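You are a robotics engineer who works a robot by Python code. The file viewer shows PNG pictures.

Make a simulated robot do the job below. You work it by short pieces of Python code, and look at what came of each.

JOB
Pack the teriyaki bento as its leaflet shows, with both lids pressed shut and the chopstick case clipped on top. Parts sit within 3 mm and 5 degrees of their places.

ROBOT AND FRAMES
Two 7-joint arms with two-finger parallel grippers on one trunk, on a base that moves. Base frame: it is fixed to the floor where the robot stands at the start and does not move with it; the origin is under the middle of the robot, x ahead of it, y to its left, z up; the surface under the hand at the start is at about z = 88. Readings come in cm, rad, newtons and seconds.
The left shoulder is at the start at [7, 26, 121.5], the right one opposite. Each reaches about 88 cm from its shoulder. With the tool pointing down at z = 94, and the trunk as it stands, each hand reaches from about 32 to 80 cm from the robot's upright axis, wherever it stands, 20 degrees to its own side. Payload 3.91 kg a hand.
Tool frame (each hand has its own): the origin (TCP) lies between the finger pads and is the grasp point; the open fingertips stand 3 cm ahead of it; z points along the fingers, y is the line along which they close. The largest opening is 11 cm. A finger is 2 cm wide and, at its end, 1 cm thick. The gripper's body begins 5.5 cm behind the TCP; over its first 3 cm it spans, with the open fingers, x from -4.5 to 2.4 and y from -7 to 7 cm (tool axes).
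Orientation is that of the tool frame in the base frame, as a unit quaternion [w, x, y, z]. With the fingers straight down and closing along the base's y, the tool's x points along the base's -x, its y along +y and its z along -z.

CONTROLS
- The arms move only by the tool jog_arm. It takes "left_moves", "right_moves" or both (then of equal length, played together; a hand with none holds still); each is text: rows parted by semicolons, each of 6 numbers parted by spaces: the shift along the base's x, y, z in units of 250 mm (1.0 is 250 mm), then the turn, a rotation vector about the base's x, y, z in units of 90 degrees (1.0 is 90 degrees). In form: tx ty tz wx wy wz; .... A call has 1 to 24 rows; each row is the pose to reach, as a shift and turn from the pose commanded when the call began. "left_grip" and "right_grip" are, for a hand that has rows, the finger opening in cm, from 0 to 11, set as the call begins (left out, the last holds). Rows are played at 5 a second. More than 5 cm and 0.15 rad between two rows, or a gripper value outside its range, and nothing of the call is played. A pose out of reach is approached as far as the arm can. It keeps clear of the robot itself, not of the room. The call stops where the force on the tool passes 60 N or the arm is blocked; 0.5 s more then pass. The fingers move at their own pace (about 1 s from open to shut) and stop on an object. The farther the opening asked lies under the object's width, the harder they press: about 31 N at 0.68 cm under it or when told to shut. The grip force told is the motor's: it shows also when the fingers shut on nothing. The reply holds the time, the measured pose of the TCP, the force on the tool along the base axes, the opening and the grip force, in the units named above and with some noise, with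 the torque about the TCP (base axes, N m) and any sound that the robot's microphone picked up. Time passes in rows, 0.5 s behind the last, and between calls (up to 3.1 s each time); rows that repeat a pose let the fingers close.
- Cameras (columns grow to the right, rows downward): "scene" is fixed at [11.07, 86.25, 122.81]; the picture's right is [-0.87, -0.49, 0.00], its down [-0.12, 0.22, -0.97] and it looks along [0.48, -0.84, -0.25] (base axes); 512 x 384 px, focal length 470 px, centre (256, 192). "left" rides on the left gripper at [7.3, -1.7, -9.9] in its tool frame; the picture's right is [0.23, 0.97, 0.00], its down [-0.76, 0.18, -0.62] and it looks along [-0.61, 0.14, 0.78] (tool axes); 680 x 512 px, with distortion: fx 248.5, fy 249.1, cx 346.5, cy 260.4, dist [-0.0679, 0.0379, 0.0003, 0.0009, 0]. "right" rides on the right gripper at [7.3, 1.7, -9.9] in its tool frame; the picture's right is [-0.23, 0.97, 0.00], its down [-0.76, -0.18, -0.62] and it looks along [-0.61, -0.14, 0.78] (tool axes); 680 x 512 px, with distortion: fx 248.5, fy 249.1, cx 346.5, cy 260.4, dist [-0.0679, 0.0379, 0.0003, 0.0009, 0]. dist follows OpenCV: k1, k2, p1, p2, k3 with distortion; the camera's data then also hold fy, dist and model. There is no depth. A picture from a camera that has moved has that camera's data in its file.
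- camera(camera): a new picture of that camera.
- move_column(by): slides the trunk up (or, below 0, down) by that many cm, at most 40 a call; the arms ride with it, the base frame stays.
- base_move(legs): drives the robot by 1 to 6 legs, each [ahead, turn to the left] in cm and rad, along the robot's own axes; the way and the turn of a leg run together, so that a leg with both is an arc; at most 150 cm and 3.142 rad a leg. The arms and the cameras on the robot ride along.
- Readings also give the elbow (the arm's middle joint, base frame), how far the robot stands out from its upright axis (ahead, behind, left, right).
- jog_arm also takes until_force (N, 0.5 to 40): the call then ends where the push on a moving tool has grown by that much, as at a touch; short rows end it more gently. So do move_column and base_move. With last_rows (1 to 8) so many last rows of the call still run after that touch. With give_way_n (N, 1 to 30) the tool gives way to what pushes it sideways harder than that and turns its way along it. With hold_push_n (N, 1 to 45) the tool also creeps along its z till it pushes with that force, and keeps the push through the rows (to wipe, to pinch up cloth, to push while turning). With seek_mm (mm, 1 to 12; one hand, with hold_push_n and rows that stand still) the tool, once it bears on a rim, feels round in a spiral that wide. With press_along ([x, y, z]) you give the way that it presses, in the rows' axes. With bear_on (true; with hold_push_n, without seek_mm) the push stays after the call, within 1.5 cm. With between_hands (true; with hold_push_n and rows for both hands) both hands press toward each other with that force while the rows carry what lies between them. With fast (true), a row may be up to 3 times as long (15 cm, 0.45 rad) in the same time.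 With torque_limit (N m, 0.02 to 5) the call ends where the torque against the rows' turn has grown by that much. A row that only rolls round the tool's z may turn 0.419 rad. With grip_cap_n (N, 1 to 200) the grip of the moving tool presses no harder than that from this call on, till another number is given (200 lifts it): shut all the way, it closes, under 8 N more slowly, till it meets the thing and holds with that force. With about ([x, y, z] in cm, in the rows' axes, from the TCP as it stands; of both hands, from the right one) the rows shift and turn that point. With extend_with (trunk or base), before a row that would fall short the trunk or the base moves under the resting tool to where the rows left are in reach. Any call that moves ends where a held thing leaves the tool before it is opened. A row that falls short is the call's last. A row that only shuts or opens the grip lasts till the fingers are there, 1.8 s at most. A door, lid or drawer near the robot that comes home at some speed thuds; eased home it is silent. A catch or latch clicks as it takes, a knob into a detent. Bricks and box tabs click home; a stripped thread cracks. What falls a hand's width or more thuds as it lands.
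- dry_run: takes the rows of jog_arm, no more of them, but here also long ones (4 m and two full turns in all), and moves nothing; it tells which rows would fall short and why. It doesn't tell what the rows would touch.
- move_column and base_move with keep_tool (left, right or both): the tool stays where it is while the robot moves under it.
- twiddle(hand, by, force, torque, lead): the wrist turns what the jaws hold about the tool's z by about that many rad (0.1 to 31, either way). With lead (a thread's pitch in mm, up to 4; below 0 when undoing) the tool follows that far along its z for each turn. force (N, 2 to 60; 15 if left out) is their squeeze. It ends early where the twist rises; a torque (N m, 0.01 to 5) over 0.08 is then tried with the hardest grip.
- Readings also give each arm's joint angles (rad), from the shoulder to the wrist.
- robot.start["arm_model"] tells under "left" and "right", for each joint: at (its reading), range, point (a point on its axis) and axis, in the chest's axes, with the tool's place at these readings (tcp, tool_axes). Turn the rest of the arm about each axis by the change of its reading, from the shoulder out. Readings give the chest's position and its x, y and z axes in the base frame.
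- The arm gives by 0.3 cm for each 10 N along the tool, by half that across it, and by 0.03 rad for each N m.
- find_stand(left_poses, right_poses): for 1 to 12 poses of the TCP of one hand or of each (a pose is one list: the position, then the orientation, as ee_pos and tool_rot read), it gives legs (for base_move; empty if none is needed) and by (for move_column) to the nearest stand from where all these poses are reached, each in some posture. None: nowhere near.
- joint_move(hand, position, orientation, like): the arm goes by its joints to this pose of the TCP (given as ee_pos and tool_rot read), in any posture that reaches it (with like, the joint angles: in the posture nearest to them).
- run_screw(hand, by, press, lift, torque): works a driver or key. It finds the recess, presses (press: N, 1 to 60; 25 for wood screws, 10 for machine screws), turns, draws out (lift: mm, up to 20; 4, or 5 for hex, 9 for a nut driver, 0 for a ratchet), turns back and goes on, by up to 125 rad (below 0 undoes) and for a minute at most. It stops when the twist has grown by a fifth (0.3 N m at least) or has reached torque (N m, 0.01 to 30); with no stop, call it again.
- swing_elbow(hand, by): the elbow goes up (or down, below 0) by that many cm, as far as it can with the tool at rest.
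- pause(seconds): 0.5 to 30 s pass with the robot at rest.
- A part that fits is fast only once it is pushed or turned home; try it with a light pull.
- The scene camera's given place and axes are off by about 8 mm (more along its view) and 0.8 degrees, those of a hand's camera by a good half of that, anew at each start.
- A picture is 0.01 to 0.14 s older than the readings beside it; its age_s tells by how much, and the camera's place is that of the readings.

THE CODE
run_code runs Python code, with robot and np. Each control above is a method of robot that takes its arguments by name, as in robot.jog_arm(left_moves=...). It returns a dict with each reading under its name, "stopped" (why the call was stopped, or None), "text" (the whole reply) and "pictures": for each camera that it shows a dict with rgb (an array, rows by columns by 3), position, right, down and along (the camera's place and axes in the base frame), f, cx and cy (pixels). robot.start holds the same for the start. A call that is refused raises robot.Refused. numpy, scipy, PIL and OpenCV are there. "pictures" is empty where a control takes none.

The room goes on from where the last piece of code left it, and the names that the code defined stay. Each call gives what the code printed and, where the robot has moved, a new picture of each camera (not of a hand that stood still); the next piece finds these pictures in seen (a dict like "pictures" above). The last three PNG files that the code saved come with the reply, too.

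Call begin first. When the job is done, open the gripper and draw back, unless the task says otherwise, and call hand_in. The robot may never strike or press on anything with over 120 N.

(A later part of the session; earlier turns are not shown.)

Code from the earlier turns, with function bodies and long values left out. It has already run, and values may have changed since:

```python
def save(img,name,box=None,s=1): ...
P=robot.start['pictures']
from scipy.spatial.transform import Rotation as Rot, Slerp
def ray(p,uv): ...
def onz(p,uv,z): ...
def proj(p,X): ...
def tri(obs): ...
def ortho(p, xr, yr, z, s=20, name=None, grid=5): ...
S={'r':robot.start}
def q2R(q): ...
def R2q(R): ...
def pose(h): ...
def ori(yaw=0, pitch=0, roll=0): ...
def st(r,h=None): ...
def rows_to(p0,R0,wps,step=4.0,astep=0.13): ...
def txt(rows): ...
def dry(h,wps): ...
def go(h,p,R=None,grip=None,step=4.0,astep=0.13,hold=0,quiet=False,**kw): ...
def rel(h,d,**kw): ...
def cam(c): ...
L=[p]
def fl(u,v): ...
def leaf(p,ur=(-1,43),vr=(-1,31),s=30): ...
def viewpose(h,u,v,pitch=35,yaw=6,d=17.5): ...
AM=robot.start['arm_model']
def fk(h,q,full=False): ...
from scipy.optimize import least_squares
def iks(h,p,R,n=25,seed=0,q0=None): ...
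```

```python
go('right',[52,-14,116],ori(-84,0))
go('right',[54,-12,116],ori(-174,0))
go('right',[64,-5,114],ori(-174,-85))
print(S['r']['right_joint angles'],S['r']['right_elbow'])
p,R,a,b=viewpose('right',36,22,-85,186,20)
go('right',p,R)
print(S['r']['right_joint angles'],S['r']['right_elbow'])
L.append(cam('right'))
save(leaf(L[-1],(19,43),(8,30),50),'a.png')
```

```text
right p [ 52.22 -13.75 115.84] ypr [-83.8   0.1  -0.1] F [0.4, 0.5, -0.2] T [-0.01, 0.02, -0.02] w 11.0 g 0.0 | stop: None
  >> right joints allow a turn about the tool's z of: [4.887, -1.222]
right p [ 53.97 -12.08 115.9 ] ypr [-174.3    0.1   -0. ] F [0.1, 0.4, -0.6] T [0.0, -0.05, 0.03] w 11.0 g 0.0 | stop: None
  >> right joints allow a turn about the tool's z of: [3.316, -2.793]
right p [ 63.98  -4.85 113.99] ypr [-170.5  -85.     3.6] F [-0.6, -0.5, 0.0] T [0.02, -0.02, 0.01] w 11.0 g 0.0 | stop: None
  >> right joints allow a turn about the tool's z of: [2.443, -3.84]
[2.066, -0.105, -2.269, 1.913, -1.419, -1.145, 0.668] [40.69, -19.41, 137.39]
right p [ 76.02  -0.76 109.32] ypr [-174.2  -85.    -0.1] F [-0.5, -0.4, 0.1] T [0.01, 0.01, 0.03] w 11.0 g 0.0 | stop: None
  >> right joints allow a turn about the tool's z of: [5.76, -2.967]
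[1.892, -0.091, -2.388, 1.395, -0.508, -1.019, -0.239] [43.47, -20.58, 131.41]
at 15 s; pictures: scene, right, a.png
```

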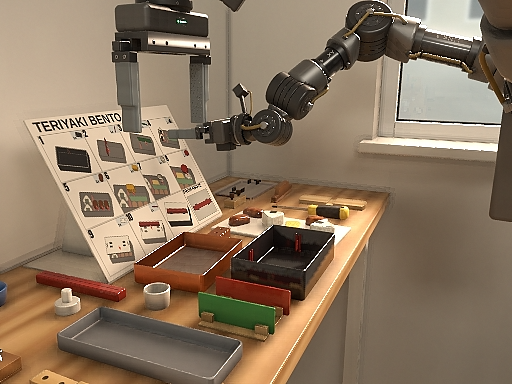

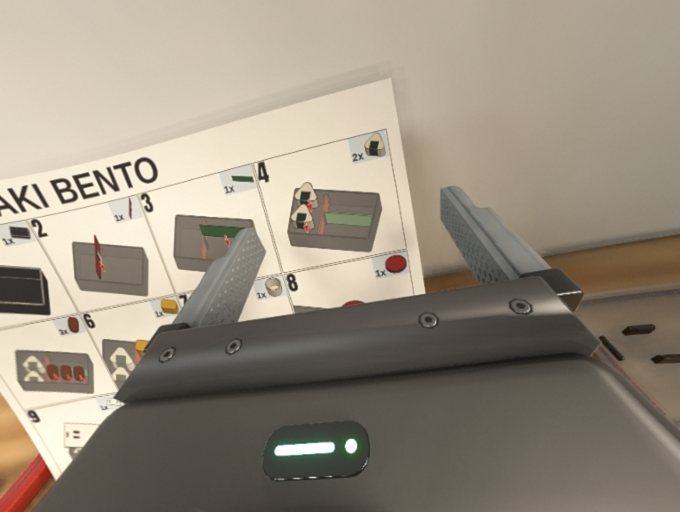

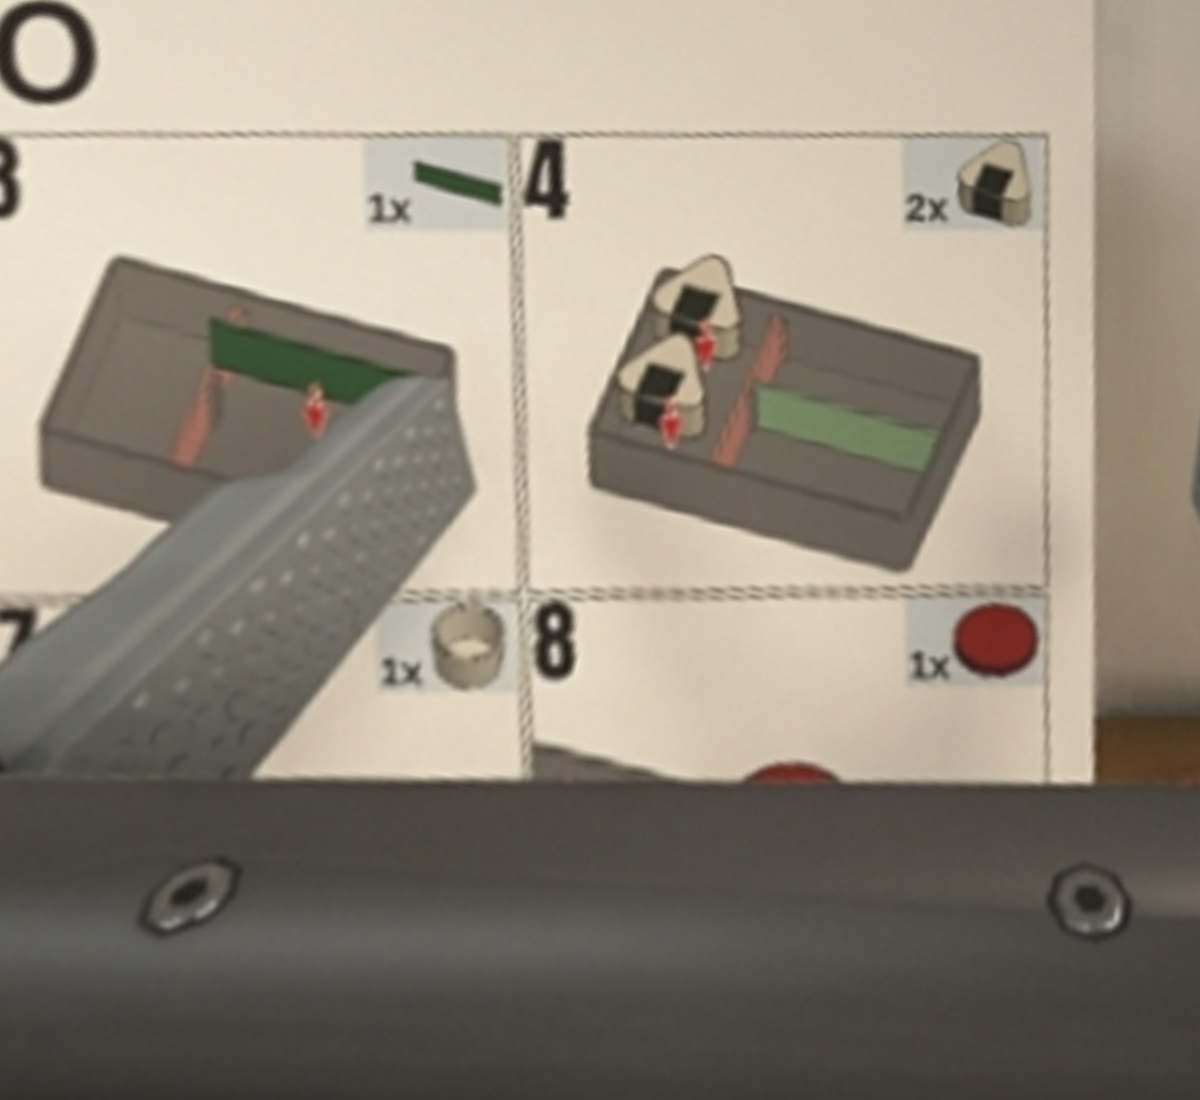

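```python
LP={}
LP[4]=L[-1]
for n,u,v in [(8,35,14),(7,25,14),(6,16,14),(2,16,22),(3,25,22)]:
    p,R,a,b=viewpose('right',u,v,-85,186,19)
    go('right',p,R,hold=2); print(S['r']['right_elbow'])
    LP[n]=cam('right')
def panel(n,p=None,s=70):
    c=(n-1)%4; r=(n-1)//4
    return leaf(p or LP[n],(-1.3+c*10.35,10+c*10.35),(17.6-r*9.1,27.8-r*9.1),s)
save(np.hstack([panel(2),panel(3)]),'a.png');save(np.hstack([panel(6),panel(7)]),'b.png');save(np.hstack([panel(8),panel(4)]),'c.png')
```

```text
right p [ 72.3    0.03 102.17] ypr [-174.1  -85.1   -0.2] F [0.2, -0.6, 0.1] T [0.03, -0.02, 0.0] w 11.0 g 0.0 | stop: None
  >> right joints allow a turn about the tool's z of: [6.109, -3.142]
[44.72, -21.28, 125.54]
right p [ 71.18   9.79 102.13] ypr [-174.1  -85.1   -0.2] F [1.3, 0.2, 1.2] T [-0.03, 0.02, 0.05] w 11.0 g 0.0 | stop: None
  >> right joints allow a turn about the tool's z of: [5.061, -2.967]
[42.99, -14.61, 121.68]
right p [ 70.55  18.99 102.25] ypr [-174.1  -85.1   -0.2] F [0.2, 0.2, 0.7] T [0.0, -0.05, 0.0] w 11.0 g 0.1 | stop: None
  >> right joints allow a turn about the tool's z of: [2.443, -2.094]
[40.15, -8.33, 117.27]
right p [ 74.2   19.39 108.71] ypr [-174.3  -85.    -0.2] F [0.7, 0.0, 0.6] T [0.01, 0.0, -0.03] w 11.0 g 0.2 | stop: None
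  >> right joints allow a turn about the tool's z of: [5.061, -1.92]
[40.36, -8.04, 119.53]
right p [ 75.29  10.32 108.82] ypr [-174.3  -84.9   -0.2] F [0.2, 0.1, -0.6] T [0.0, 0.02, 0.03] w 11.0 g 0.1 | stop: None
  >> right joints allow a turn about the tool's z of: [3.665, -2.967]
[44.28, -17.77, 121.09]
Traceback (most recent call last):
  File "code11", line 11, in <module>
    save(np.hstack([panel(2),panel(3)]),'a.png');save(np.hstack([panel(6),panel(7)]),'b.png');save(np.hstack([panel(8),panel(4)]),'c.png')
                                                                                                   ~~~~~~~~~^^^^^^^^^^^^^^^^^^^^^
ValueError: all the input array dimensions except for the concatenation axis must match exactly, but along dimension 0, the array at index 0 has size 715 and the array at index 1 has size 714
at 22 s; pictures: scene, right, a.png, b.png
```

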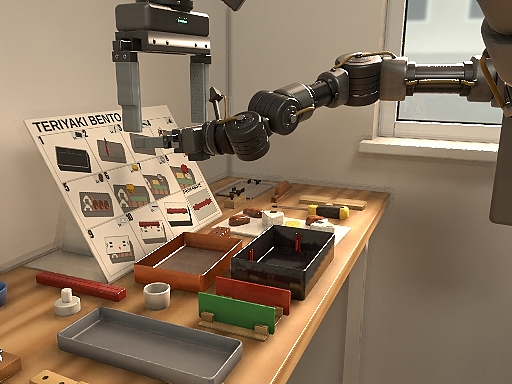

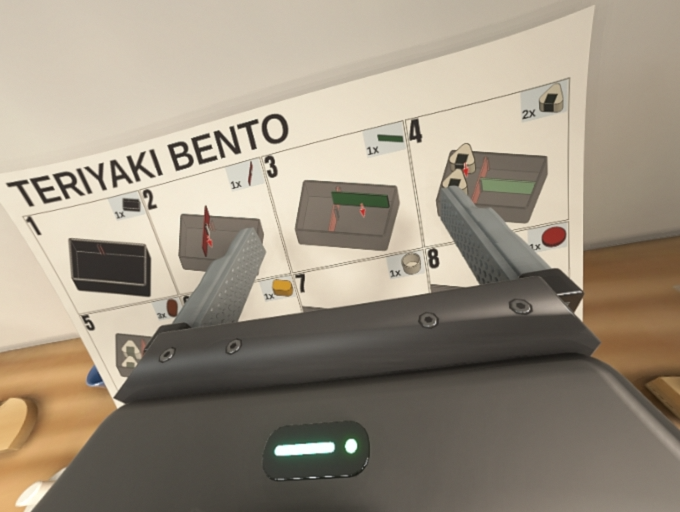

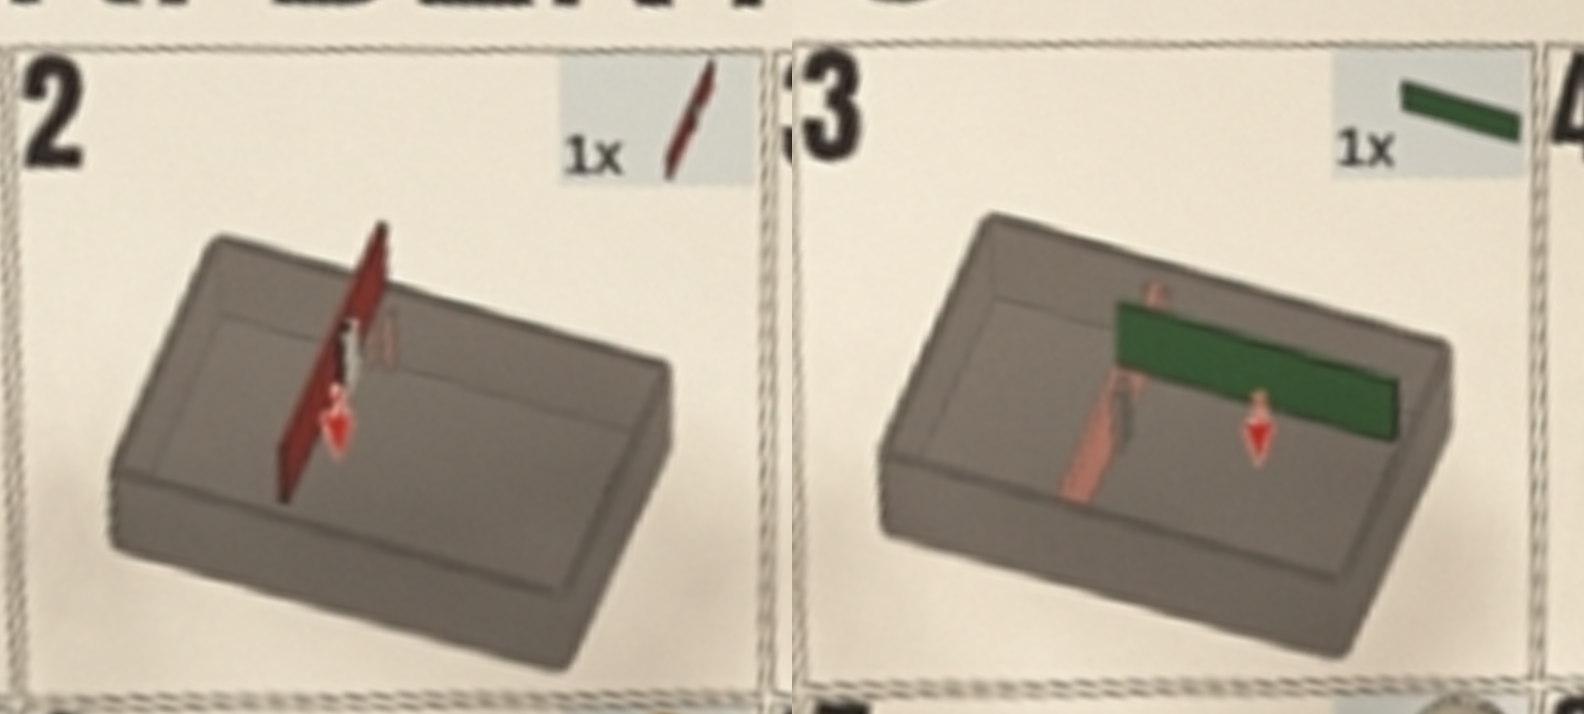

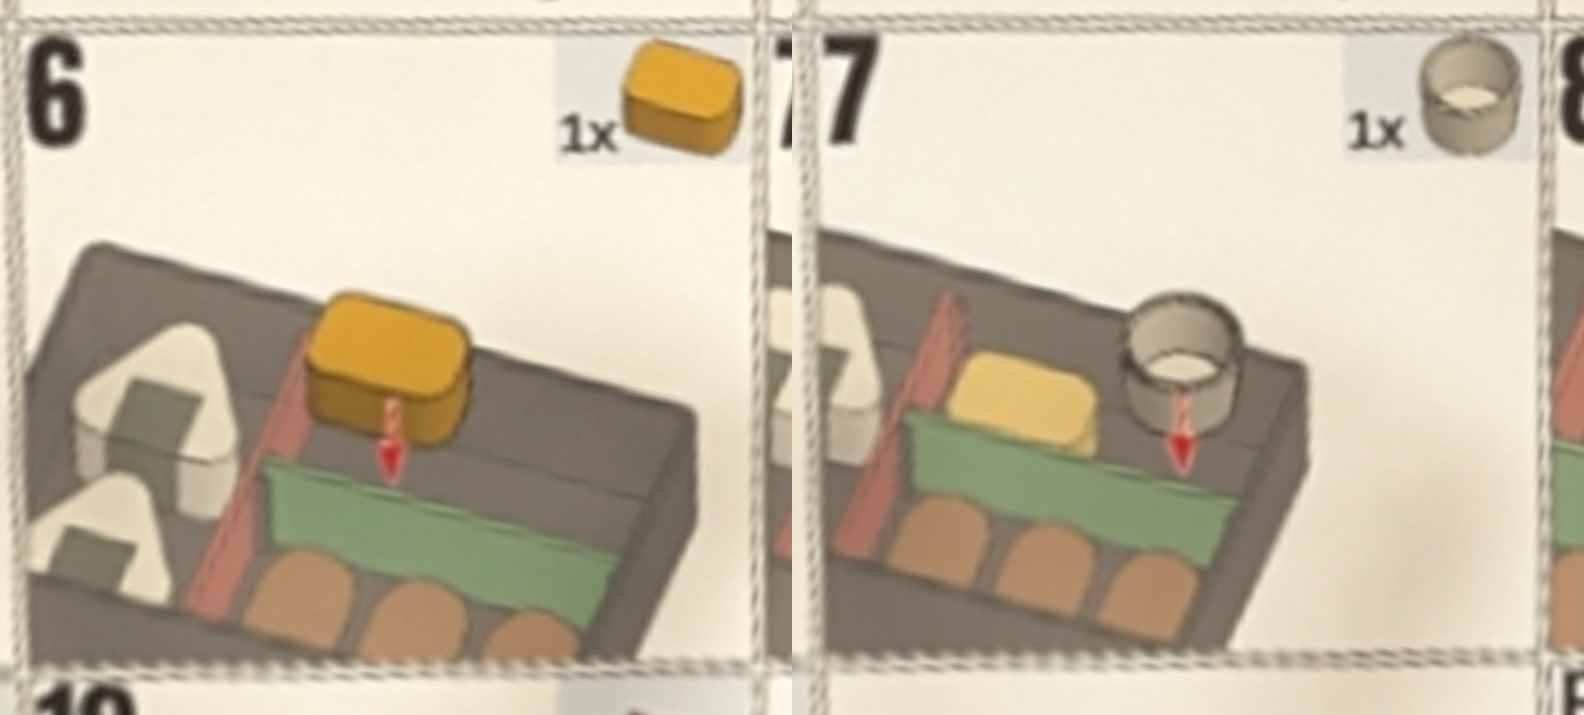

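```python
def hs(l):
    H=min(a.shape[0] for a in l); return np.hstack([a[:H] for a in l])
def vs(l):
    W=min(a.shape[1] for a in l); return np.vstack([a[:,:W] for a in l])
save(hs([panel(8),panel(4)]),'c.png')
go('right',[66,-10,116],ori(-174,-85))
go('right',[64,-20,112],ori(-174,-30))
print(S['r']['left_joint angles'])
dry('left',[([50,40,116],ori(96,0)),([52,36,116],ori(186,0)),([62,32,114],ori(186,-85))])
dry('left',[([50,40,116],ori(-84,0)),([52,36,116],ori(-174,0)),([62,32,114],ori(186,-85))])
```

```text
right p [ 65.78  -9.98 115.94] ypr [-175.2  -84.9   -1.2] F [0.1, -0.2, -1.2] T [0.02, -0.04, 0.01] w 11.0 g 0.1 | stop: None
  >> right joints allow a turn about the tool's z of: [6.109, -3.491]
right p [ 64.5  -19.82 112.21] ypr [-173.7  -30.2    0.2] F [-0.2, -0.1, -1.1] T [-0.02, 0.03, -0.01] w 11.0 g 0.1 | stop: None
  >> right joints allow a turn about the tool's z of: [3.491, -2.618]
[-0.433, 2.513, 0.435, 1.785, -1.134, 0.754, 2.382]
left hand would fall short: row 3, 4, 5, 6, 7, 8, 9, 10, 11, 12 (row 3: joint 5, 7 at its end (1 is at the shoulder); short by 0.5 cm and 0.14 rad; another posture of the arm reaches the last pose; with extend_with the robot looks for a place from which the rows are in reach)
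every row is in reach
at 27 s; pictures: scene, right, c.png
```

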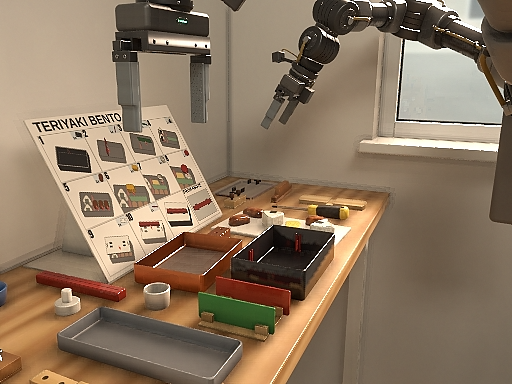

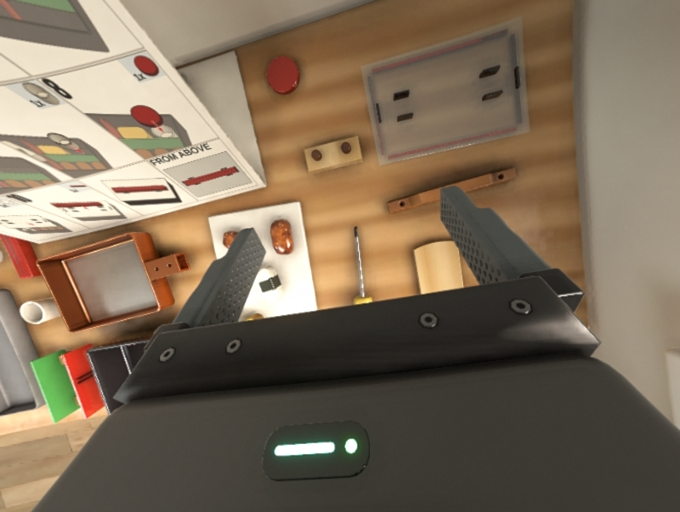

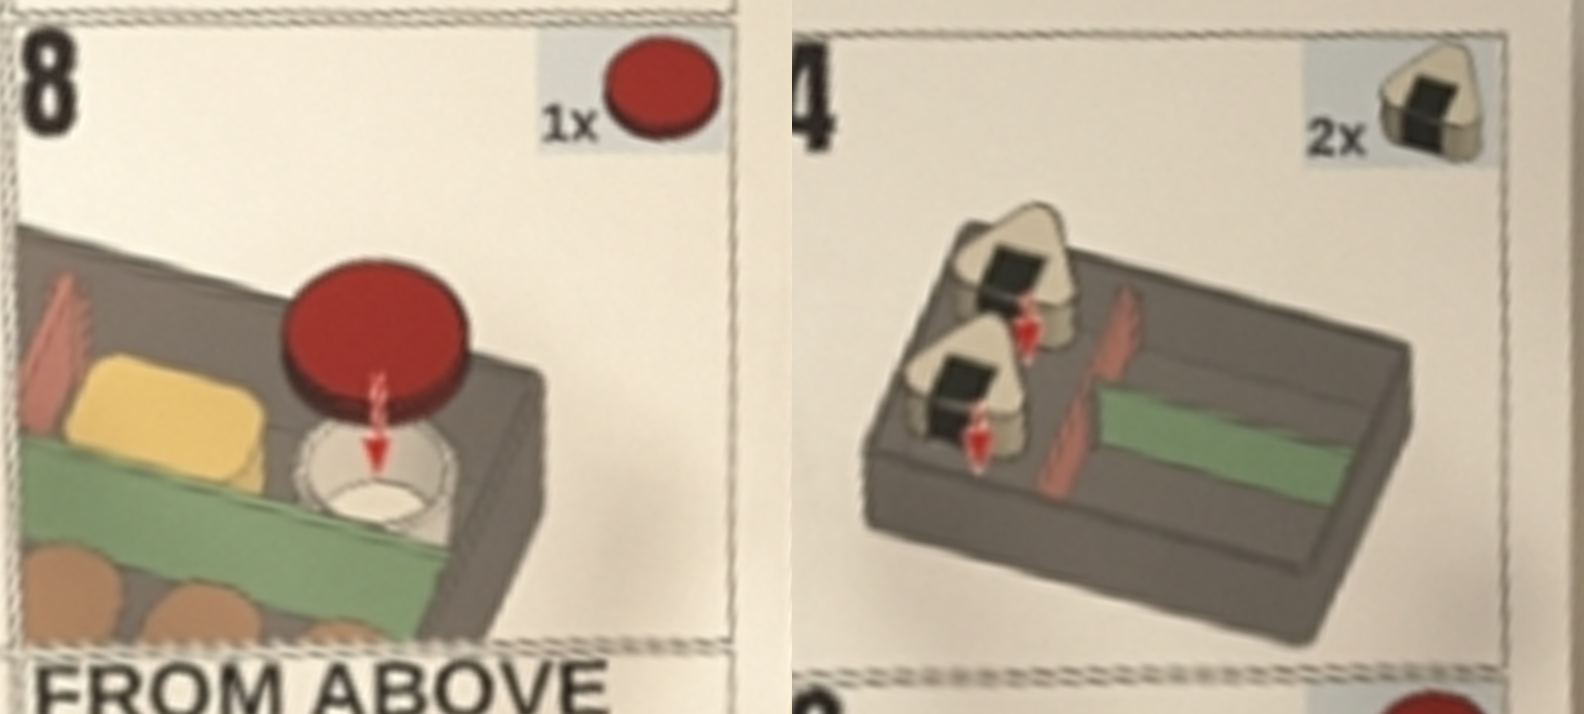

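```python
V0=seen['right']
q=iks('left',np.array([48,38,116.]),ori(186,-20),8)
q=[a for a in q if a[0]>1 and a[2]<-1.5]
r=robot.joint_move(hand='left',position=[48,38,116.],orientation=R2q(ori(186,-20)),like=[float(x) for x in q[0]]); st(r,'left'); print(r['left_joint angles'],r['left_elbow'])
```

```text
[ 2.52 -0.31  2.17  2.14  0.91  0.28 -0.09] margin 0.09 elbow [ 30.  17. 150.]
[-0.42  2.35  0.62  2.14 -1.06  0.27 -0.32] margin 0.22 elbow [ 21.  52. 146.]
[ 2.54  0.91 -2.2   2.13 -1.31  0.24 -0.34] margin 0.15 elbow [ 23.  54. 141.]
left p [ 48.01  37.97 115.91] ypr [-174.3  -19.7   -0.2] F [0.2, -0.2, -0.3] T [0.01, 0.01, -0.01] w 11.02 g 0.1 | stop: None
[2.553, 0.904, -2.229, 2.126, -1.293, 0.237, -0.349] [22.74, 54.09, 141.56]
at 33 s; pictures: scene, left
```

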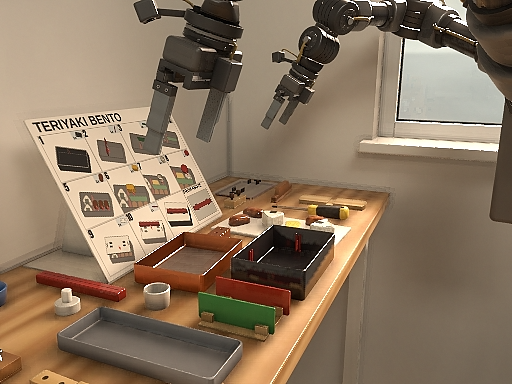

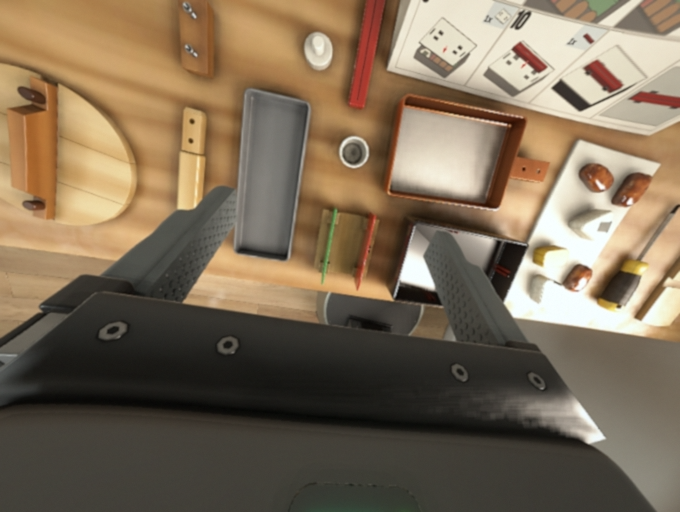

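```python
V1=seen['left']
go('left',[62,32,114],ori(186,-85))
LL={}
for n,u,v in [(1,5,22),(5,5,14),(6,15,14)]:
    p,R,a,b=viewpose('left',u,v,-85,186,19)
    go('left',p,R,hold=2); print(S['r']['left_elbow'])
    LL[n]=cam('left')
LP[1]=LL[1];LP[5]=LL[5]
save(hs([panel(1),panel(5)]),'a.png')
save(hs([panel(6,LL[6]),panel(5,LP[6])]),'b.png')
save(leaf(L[0],(-1.3,42),(0,10),36),'c.png')
go('left',[60,26,112],ori(186,-70))
```

```text
left p [ 61.3   32.16 114.07] ypr [-174.   -82.3    0. ] F [1.3, -0.1, -0.1] T [-0.03, 0.01, 0.02] w 11.02 g 0.2 | stop: None
  >> left hand out of reach, approached as far as the arm can: row 9 (row 9: the arm can't take that pose from this posture; short by 0.6 cm and 0.052 rad)
  >> left joints allow a turn about the tool's z of: [2.094, -6.283]
left p [ 73.47  30.49 109.1 ] ypr [-171.9  -85.4    1.9] F [0.4, 0.2, 1.0] T [0.01, 0.0, -0.02] w 11.02 g 0.0 | stop: None
  >> left joints allow a turn about the tool's z of: [2.094, -6.283]
[36.37, 49.88, 123.46]
left p [ 68.86  30.64 101.97] ypr [-173.6  -84.7    0.6] F [0.8, 0.6, 0.4] T [-0.01, 0.02, 0.02] w 11.02 g 0.1 | stop: None
  >> left joints allow a turn about the tool's z of: [1.396, -6.283]
[35.52, 50.62, 115.97]
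left p [ 70.14  20.34 102.22] ypr [-174.2  -85.2    0. ] F [0.4, 0.0, -0.3] T [0.01, 0.0, -0.02] w 11.02 g 0.0 | stop: None
  >> left joints allow a turn about the tool's z of: [3.316, -6.283]
[40.7, 42.35, 114.48]
left p [ 59.99  25.74 111.8 ] ypr [-173.7  -70.3    0.4] F [-0.1, -0.6, 0.0] T [0.02, -0.03, 0.01] w 11.02 g 0.1 | stop: None
  >> left joints allow a turn about the tool's z of: [0.349, -5.585]
at 41 s; pictures: scene, left, a.png, b.png, c.png
```

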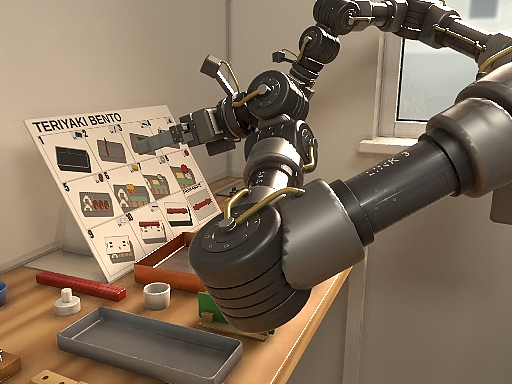

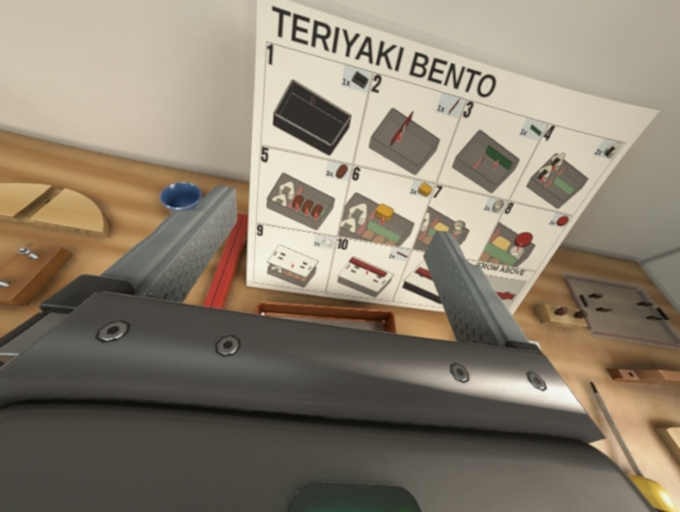

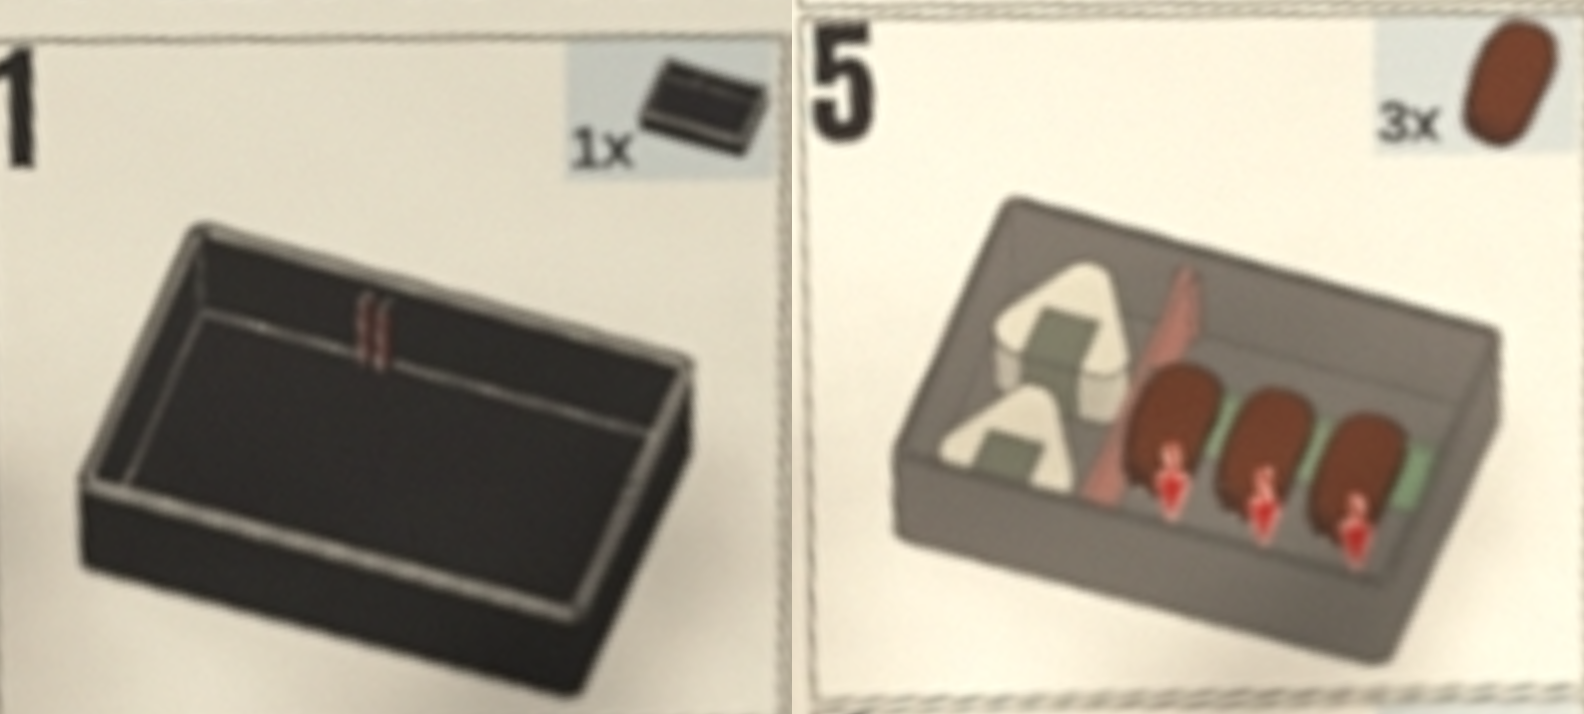

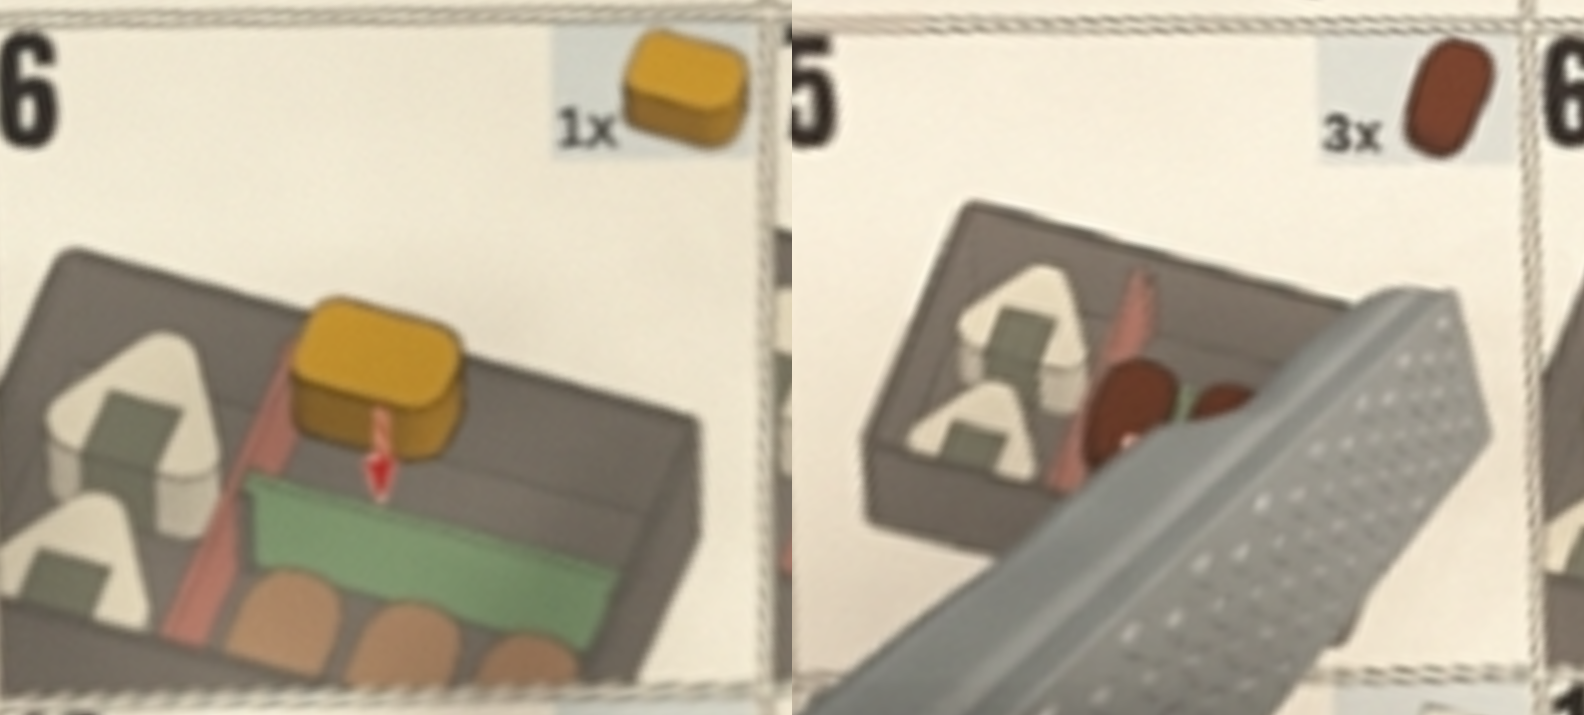

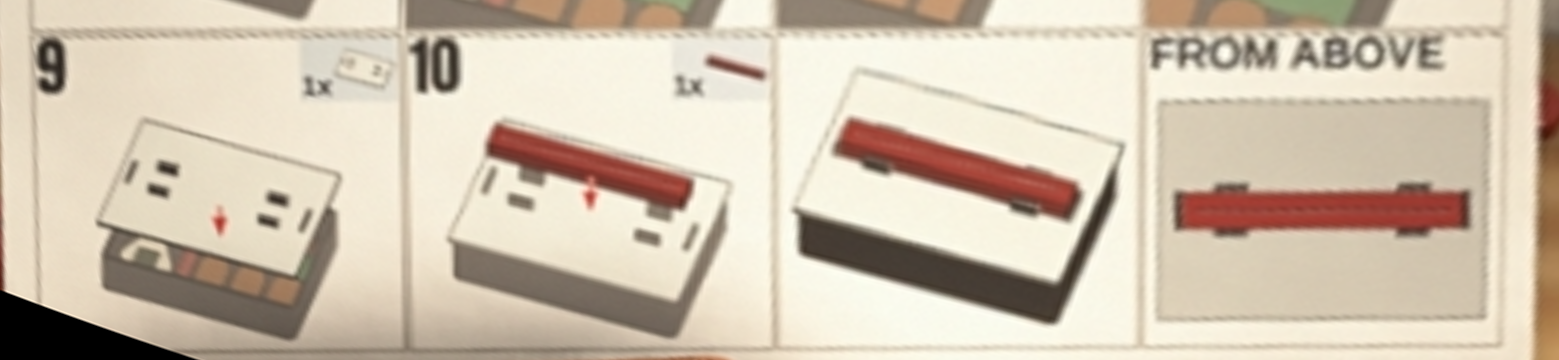

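```python
ALL={'left':[P['left'],V1]+list(LL.values()),'right':[P['right'],V0]+L+[LP[k] for k in (8,7,6,2,3)]}
def lookpose(h,T,yaw,pitch,d,roll=0):
    R=ori(yaw,pitch,roll); c=np.array([7.3,1.7 if h=='right' else -1.7,-9.9]); dr=np.array([-0.40,-0.09 if h=='right' else 0.09,0.91]); dr/=np.linalg.norm(dr)
    return np.array(T,float)-R.apply(c+d*dr),R
def snap(h,n=3):
    ps=[cam(h) for i in range(n)]; p=dict(ps[-1])
    p['rgb']=np.mean([a['rgb'] for a in ps],0).round().astype(np.uint8)
    for k in ('position','right','down','along'): p[k]=np.mean([a[k] for a in ps],0)
    p['h']=h; p['sd']=np.std([a['position'] for a in ps],0); p['w']=S['r'][h+'_grip_width']
    ALL[h].append(p); return p
def look(h,T,yaw,pitch,d,roll=0,**kw):
    p,R=lookpose(h,T,yaw,pitch,d,roll); go(h,p,R,hold=2,**kw); return snap(h)
B=[]
B.append(look('left',[45,15,89],186,-24,27)); print(B[-1]['sd'])
B.append(look('left',[45,15,89],96,-10,27))
B.append(look('left',[45,30,89],96,0,27))
save(B[0]['rgb'],'a.png',(100,0,600,320),3)
save(B[1]['rgb'],'b.png',(100,0,600,320),3)
save(B[2]['rgb'],'c.png',(100,0,600,320),3)
print(cam('left').keys(), robot.camera(camera='left').keys())
```

```text
left p [ 54.13  22.53 109.06] ypr [-174.2  -54.5   -0.2] F [0.9, 0.4, 0.2] T [0.04, 0.0, 0.01] w 11.02 g 0.1 | stop: None
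  >> left hand out of reach, approached as far as the arm can: row 3 (row 3: joint 6 at its end (1 is at the shoulder); short by 2.0 cm and 0.07 rad)
  >> left joints allow a turn about the tool's z of: [0.349, -1.396]
[0. 0. 0.]
left p [ 53.02  21.6  108.44] ypr [172.  -50.1  -5.5] F [1.1, -0.6, -0.6] T [-0.01, 0.01, 0.01] w 11.02 g 0.0 | stop: None
  >> left hand out of reach, approached as far as the arm can: row 2 (row 2: joint 5, 6 at its end (1 is at the shoulder); short by 0.3 cm and 0.052 rad)
  >> left joints allow a turn about the tool's z of: [0.0, -1.571]
left p [ 52.87  21.61 108.19] ypr [169.4 -49.8  -6.7] F [0.6, -0.4, 0.0] T [0.03, -0.02, 0.0] w 11.02 g 0.1 | stop: None
  >> left hand out of reach, approached as far as the arm can: row 1 (row 1: joint 5, 6 at its end (1 is at the shoulder); short by 0.5 cm and 0.087 rad)
  >> left joints allow a turn about the tool's z of: [0.0, -1.571]
dict_keys(['position', 'right', 'down', 'along', 'f', 'cx', 'cy', 'fy', 'dist', 'model', 'age_s', 'rgb']) dict_keys(['stopped', 'text', 'taken', 'pictures'])
at 44 s; pictures: scene, left, a.png, b.png, c.png
```

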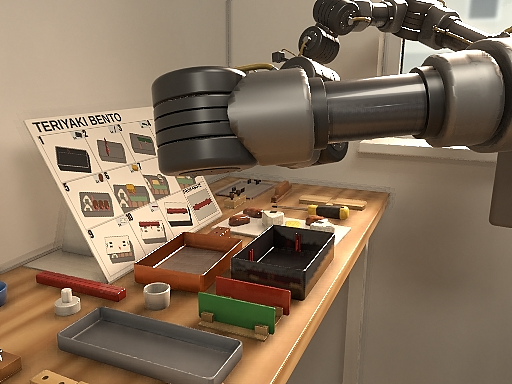

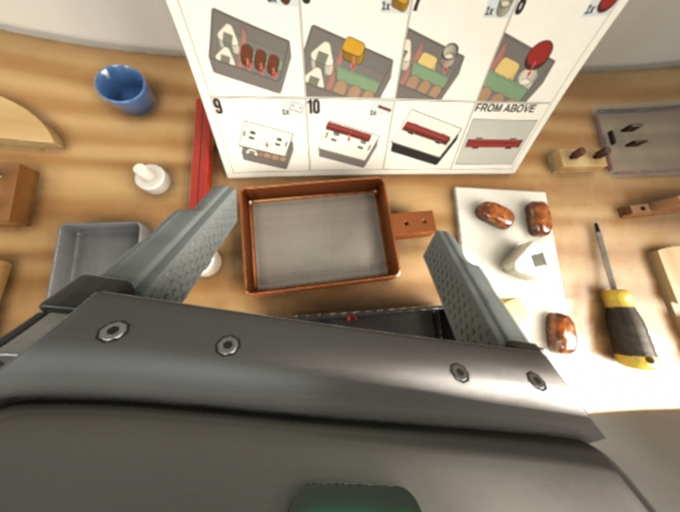

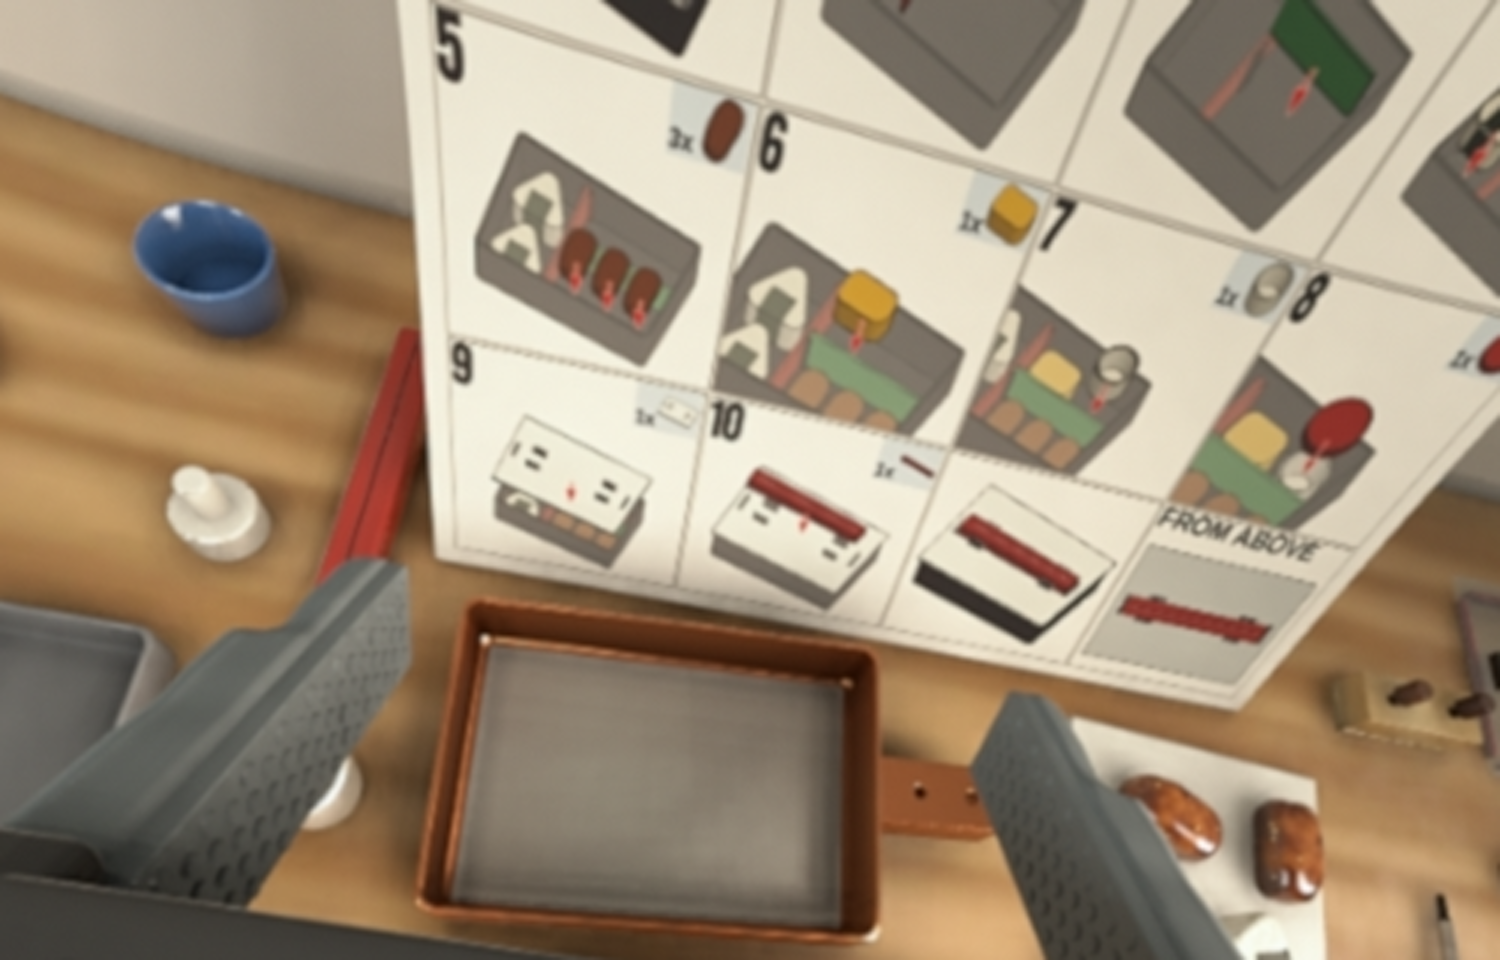

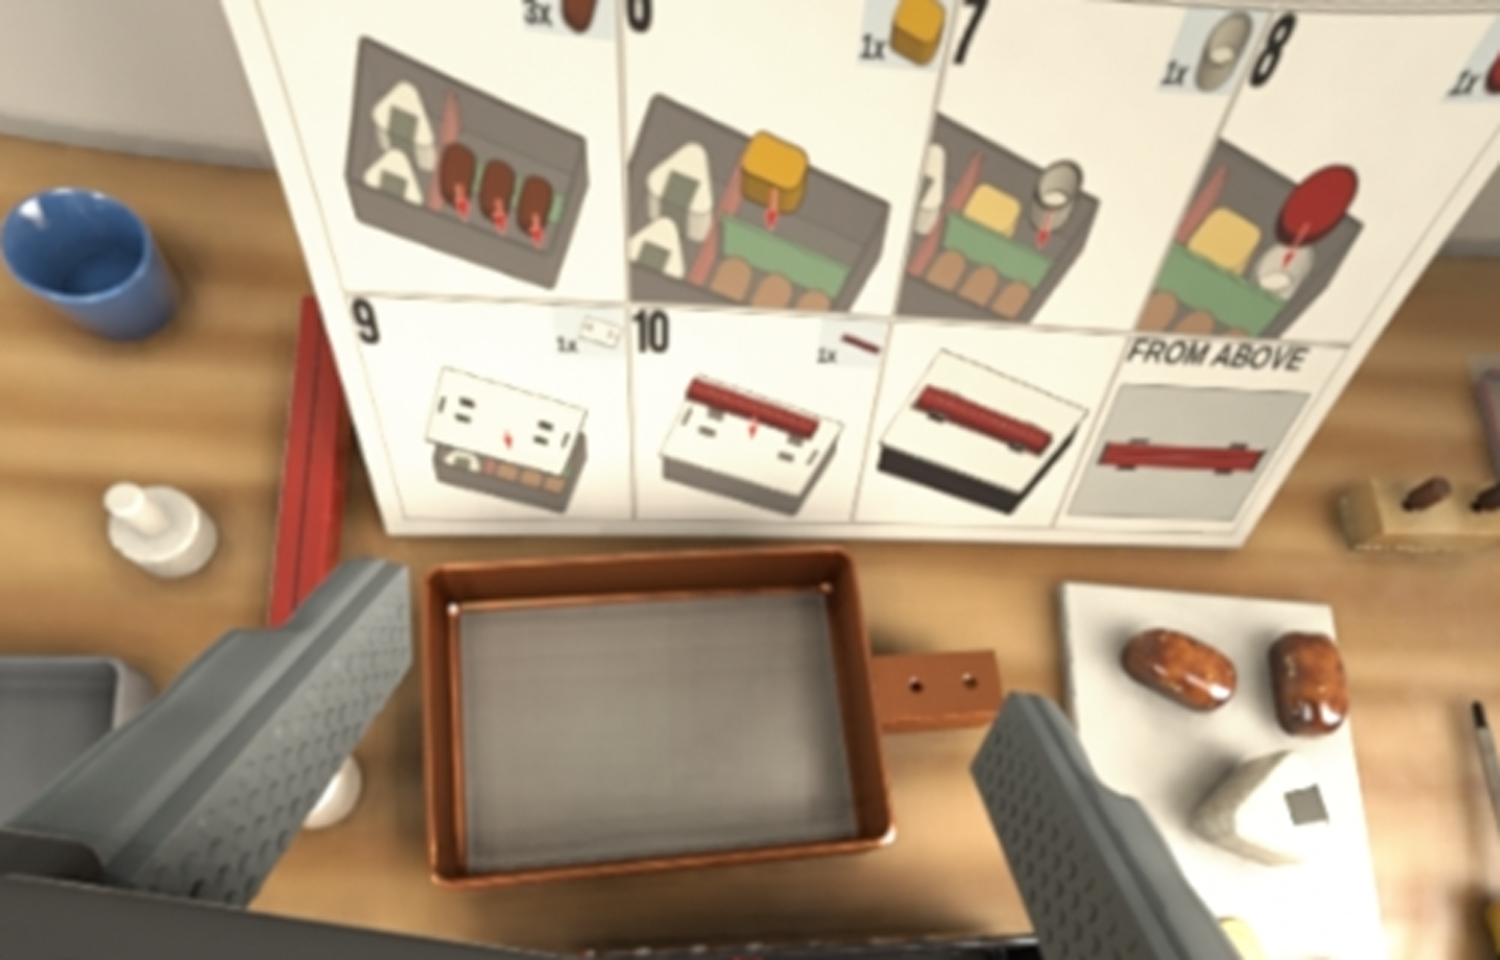

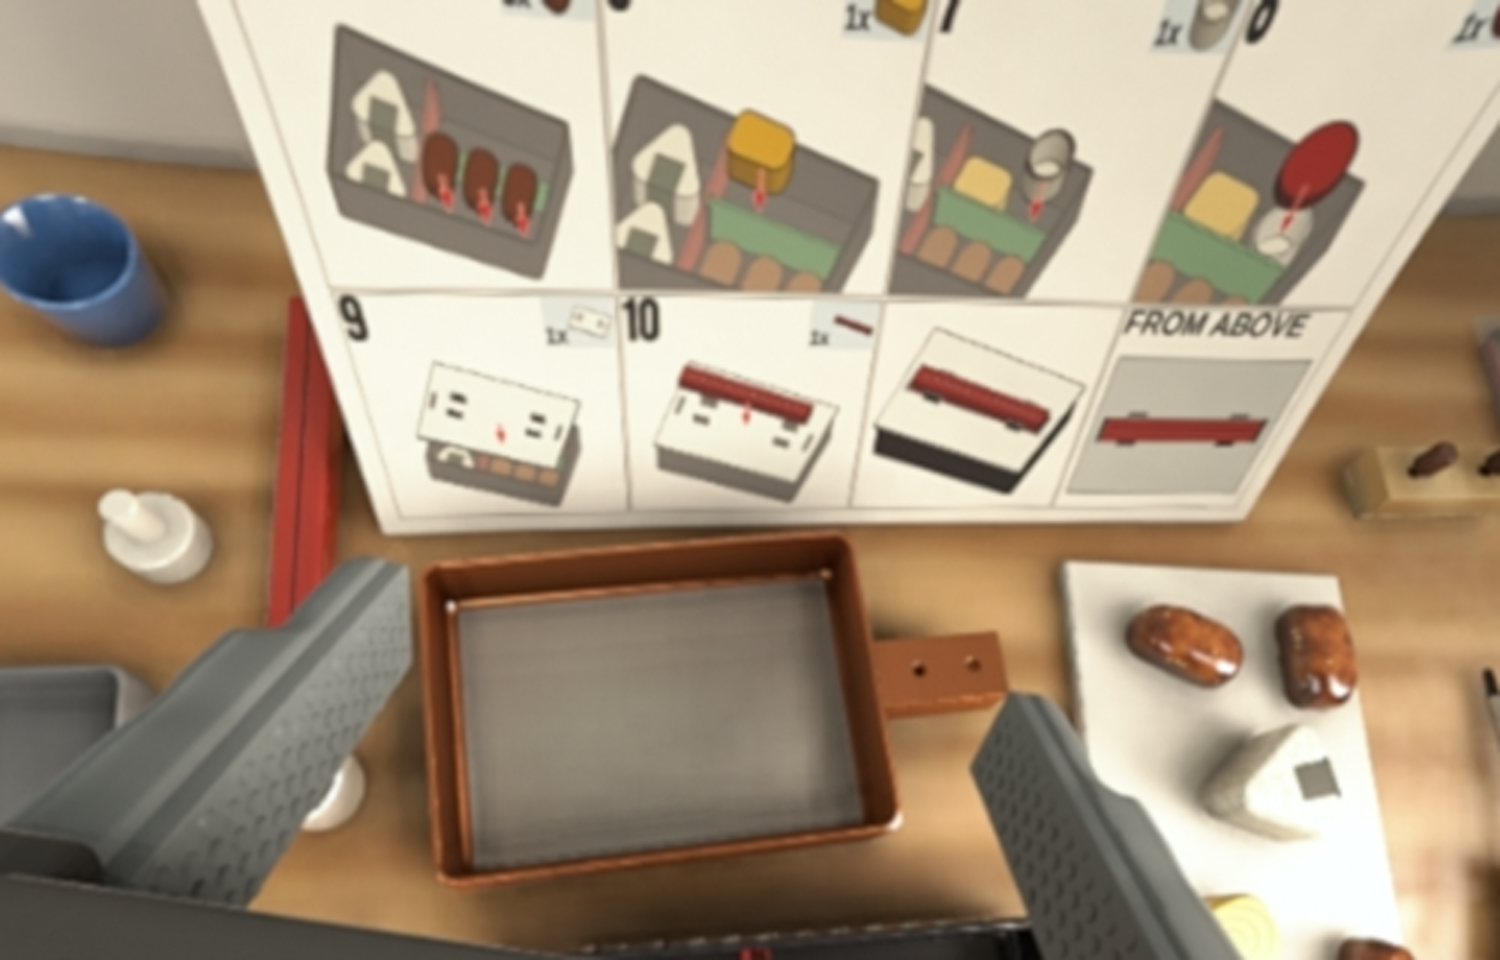

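```python
class Short(Exception): pass
_go=go
def go(h,p,R=None,strict=True,**kw):
    r=_go(h,p,R,**kw)
    if strict and ('out of reach' in r['text'] or (r['stopped'] and 'until_force' not in kw)):
        if kw.get('quiet'): st(r,h)
        raise Short(r['stopped'] or 'short')
    return r
print(S['r']['left_joint angles'],S['r']['left_elbow'])
go('left',[60,26,112],ori(186,-65),strict=False)
st(robot.swing_elbow(hand='left',by=25),'left'); print(S['r']['left_joint angles'],S['r']['left_elbow'])
p,R=lookpose('left',[45,15,89],186,-24,27); print(p); dry('left',[(p,R)])
```

```text
[1.478, 0.67, -1.808, 2.416, 1.478, -2.016, -2.939] [38.44, 47.0, 117.28]
left p [ 59.91  25.98 112.24] ypr [-174.   -64.8   -0.1] F [-0.8, 0.7, 0.1] T [0.0, 0.0, 0.03] w 11.02 g 0.0 | stop: None
  >> left joints allow a turn about the tool's z of: [0.0, -2.094]
left p [ 59.93  25.97 112.24] ypr [-174.   -65.1    0. ] F [-0.5, 0.1, 0.1] T [0.0, -0.04, -0.01] w 11.02 g 0.1 | stop: None
  >> left hand out of reach, approached as far as the arm can: row 1
[1.396, 0.717, -1.674, 2.232, 1.454, -1.773, -2.918] [37.32, 48.56, 115.53]
[ 42.169  15.441 103.876]
left hand would fall short: row 1, 2, 3 (row 1: joint 5, 6 at its end (1 is at the shoulder); short by 0.9 cm and 0.035 rad; another posture of the arm reaches the last pose; with extend_with the robot looks for a place from which the rows are in reach)
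at 46 s; pictures: scene, left
```

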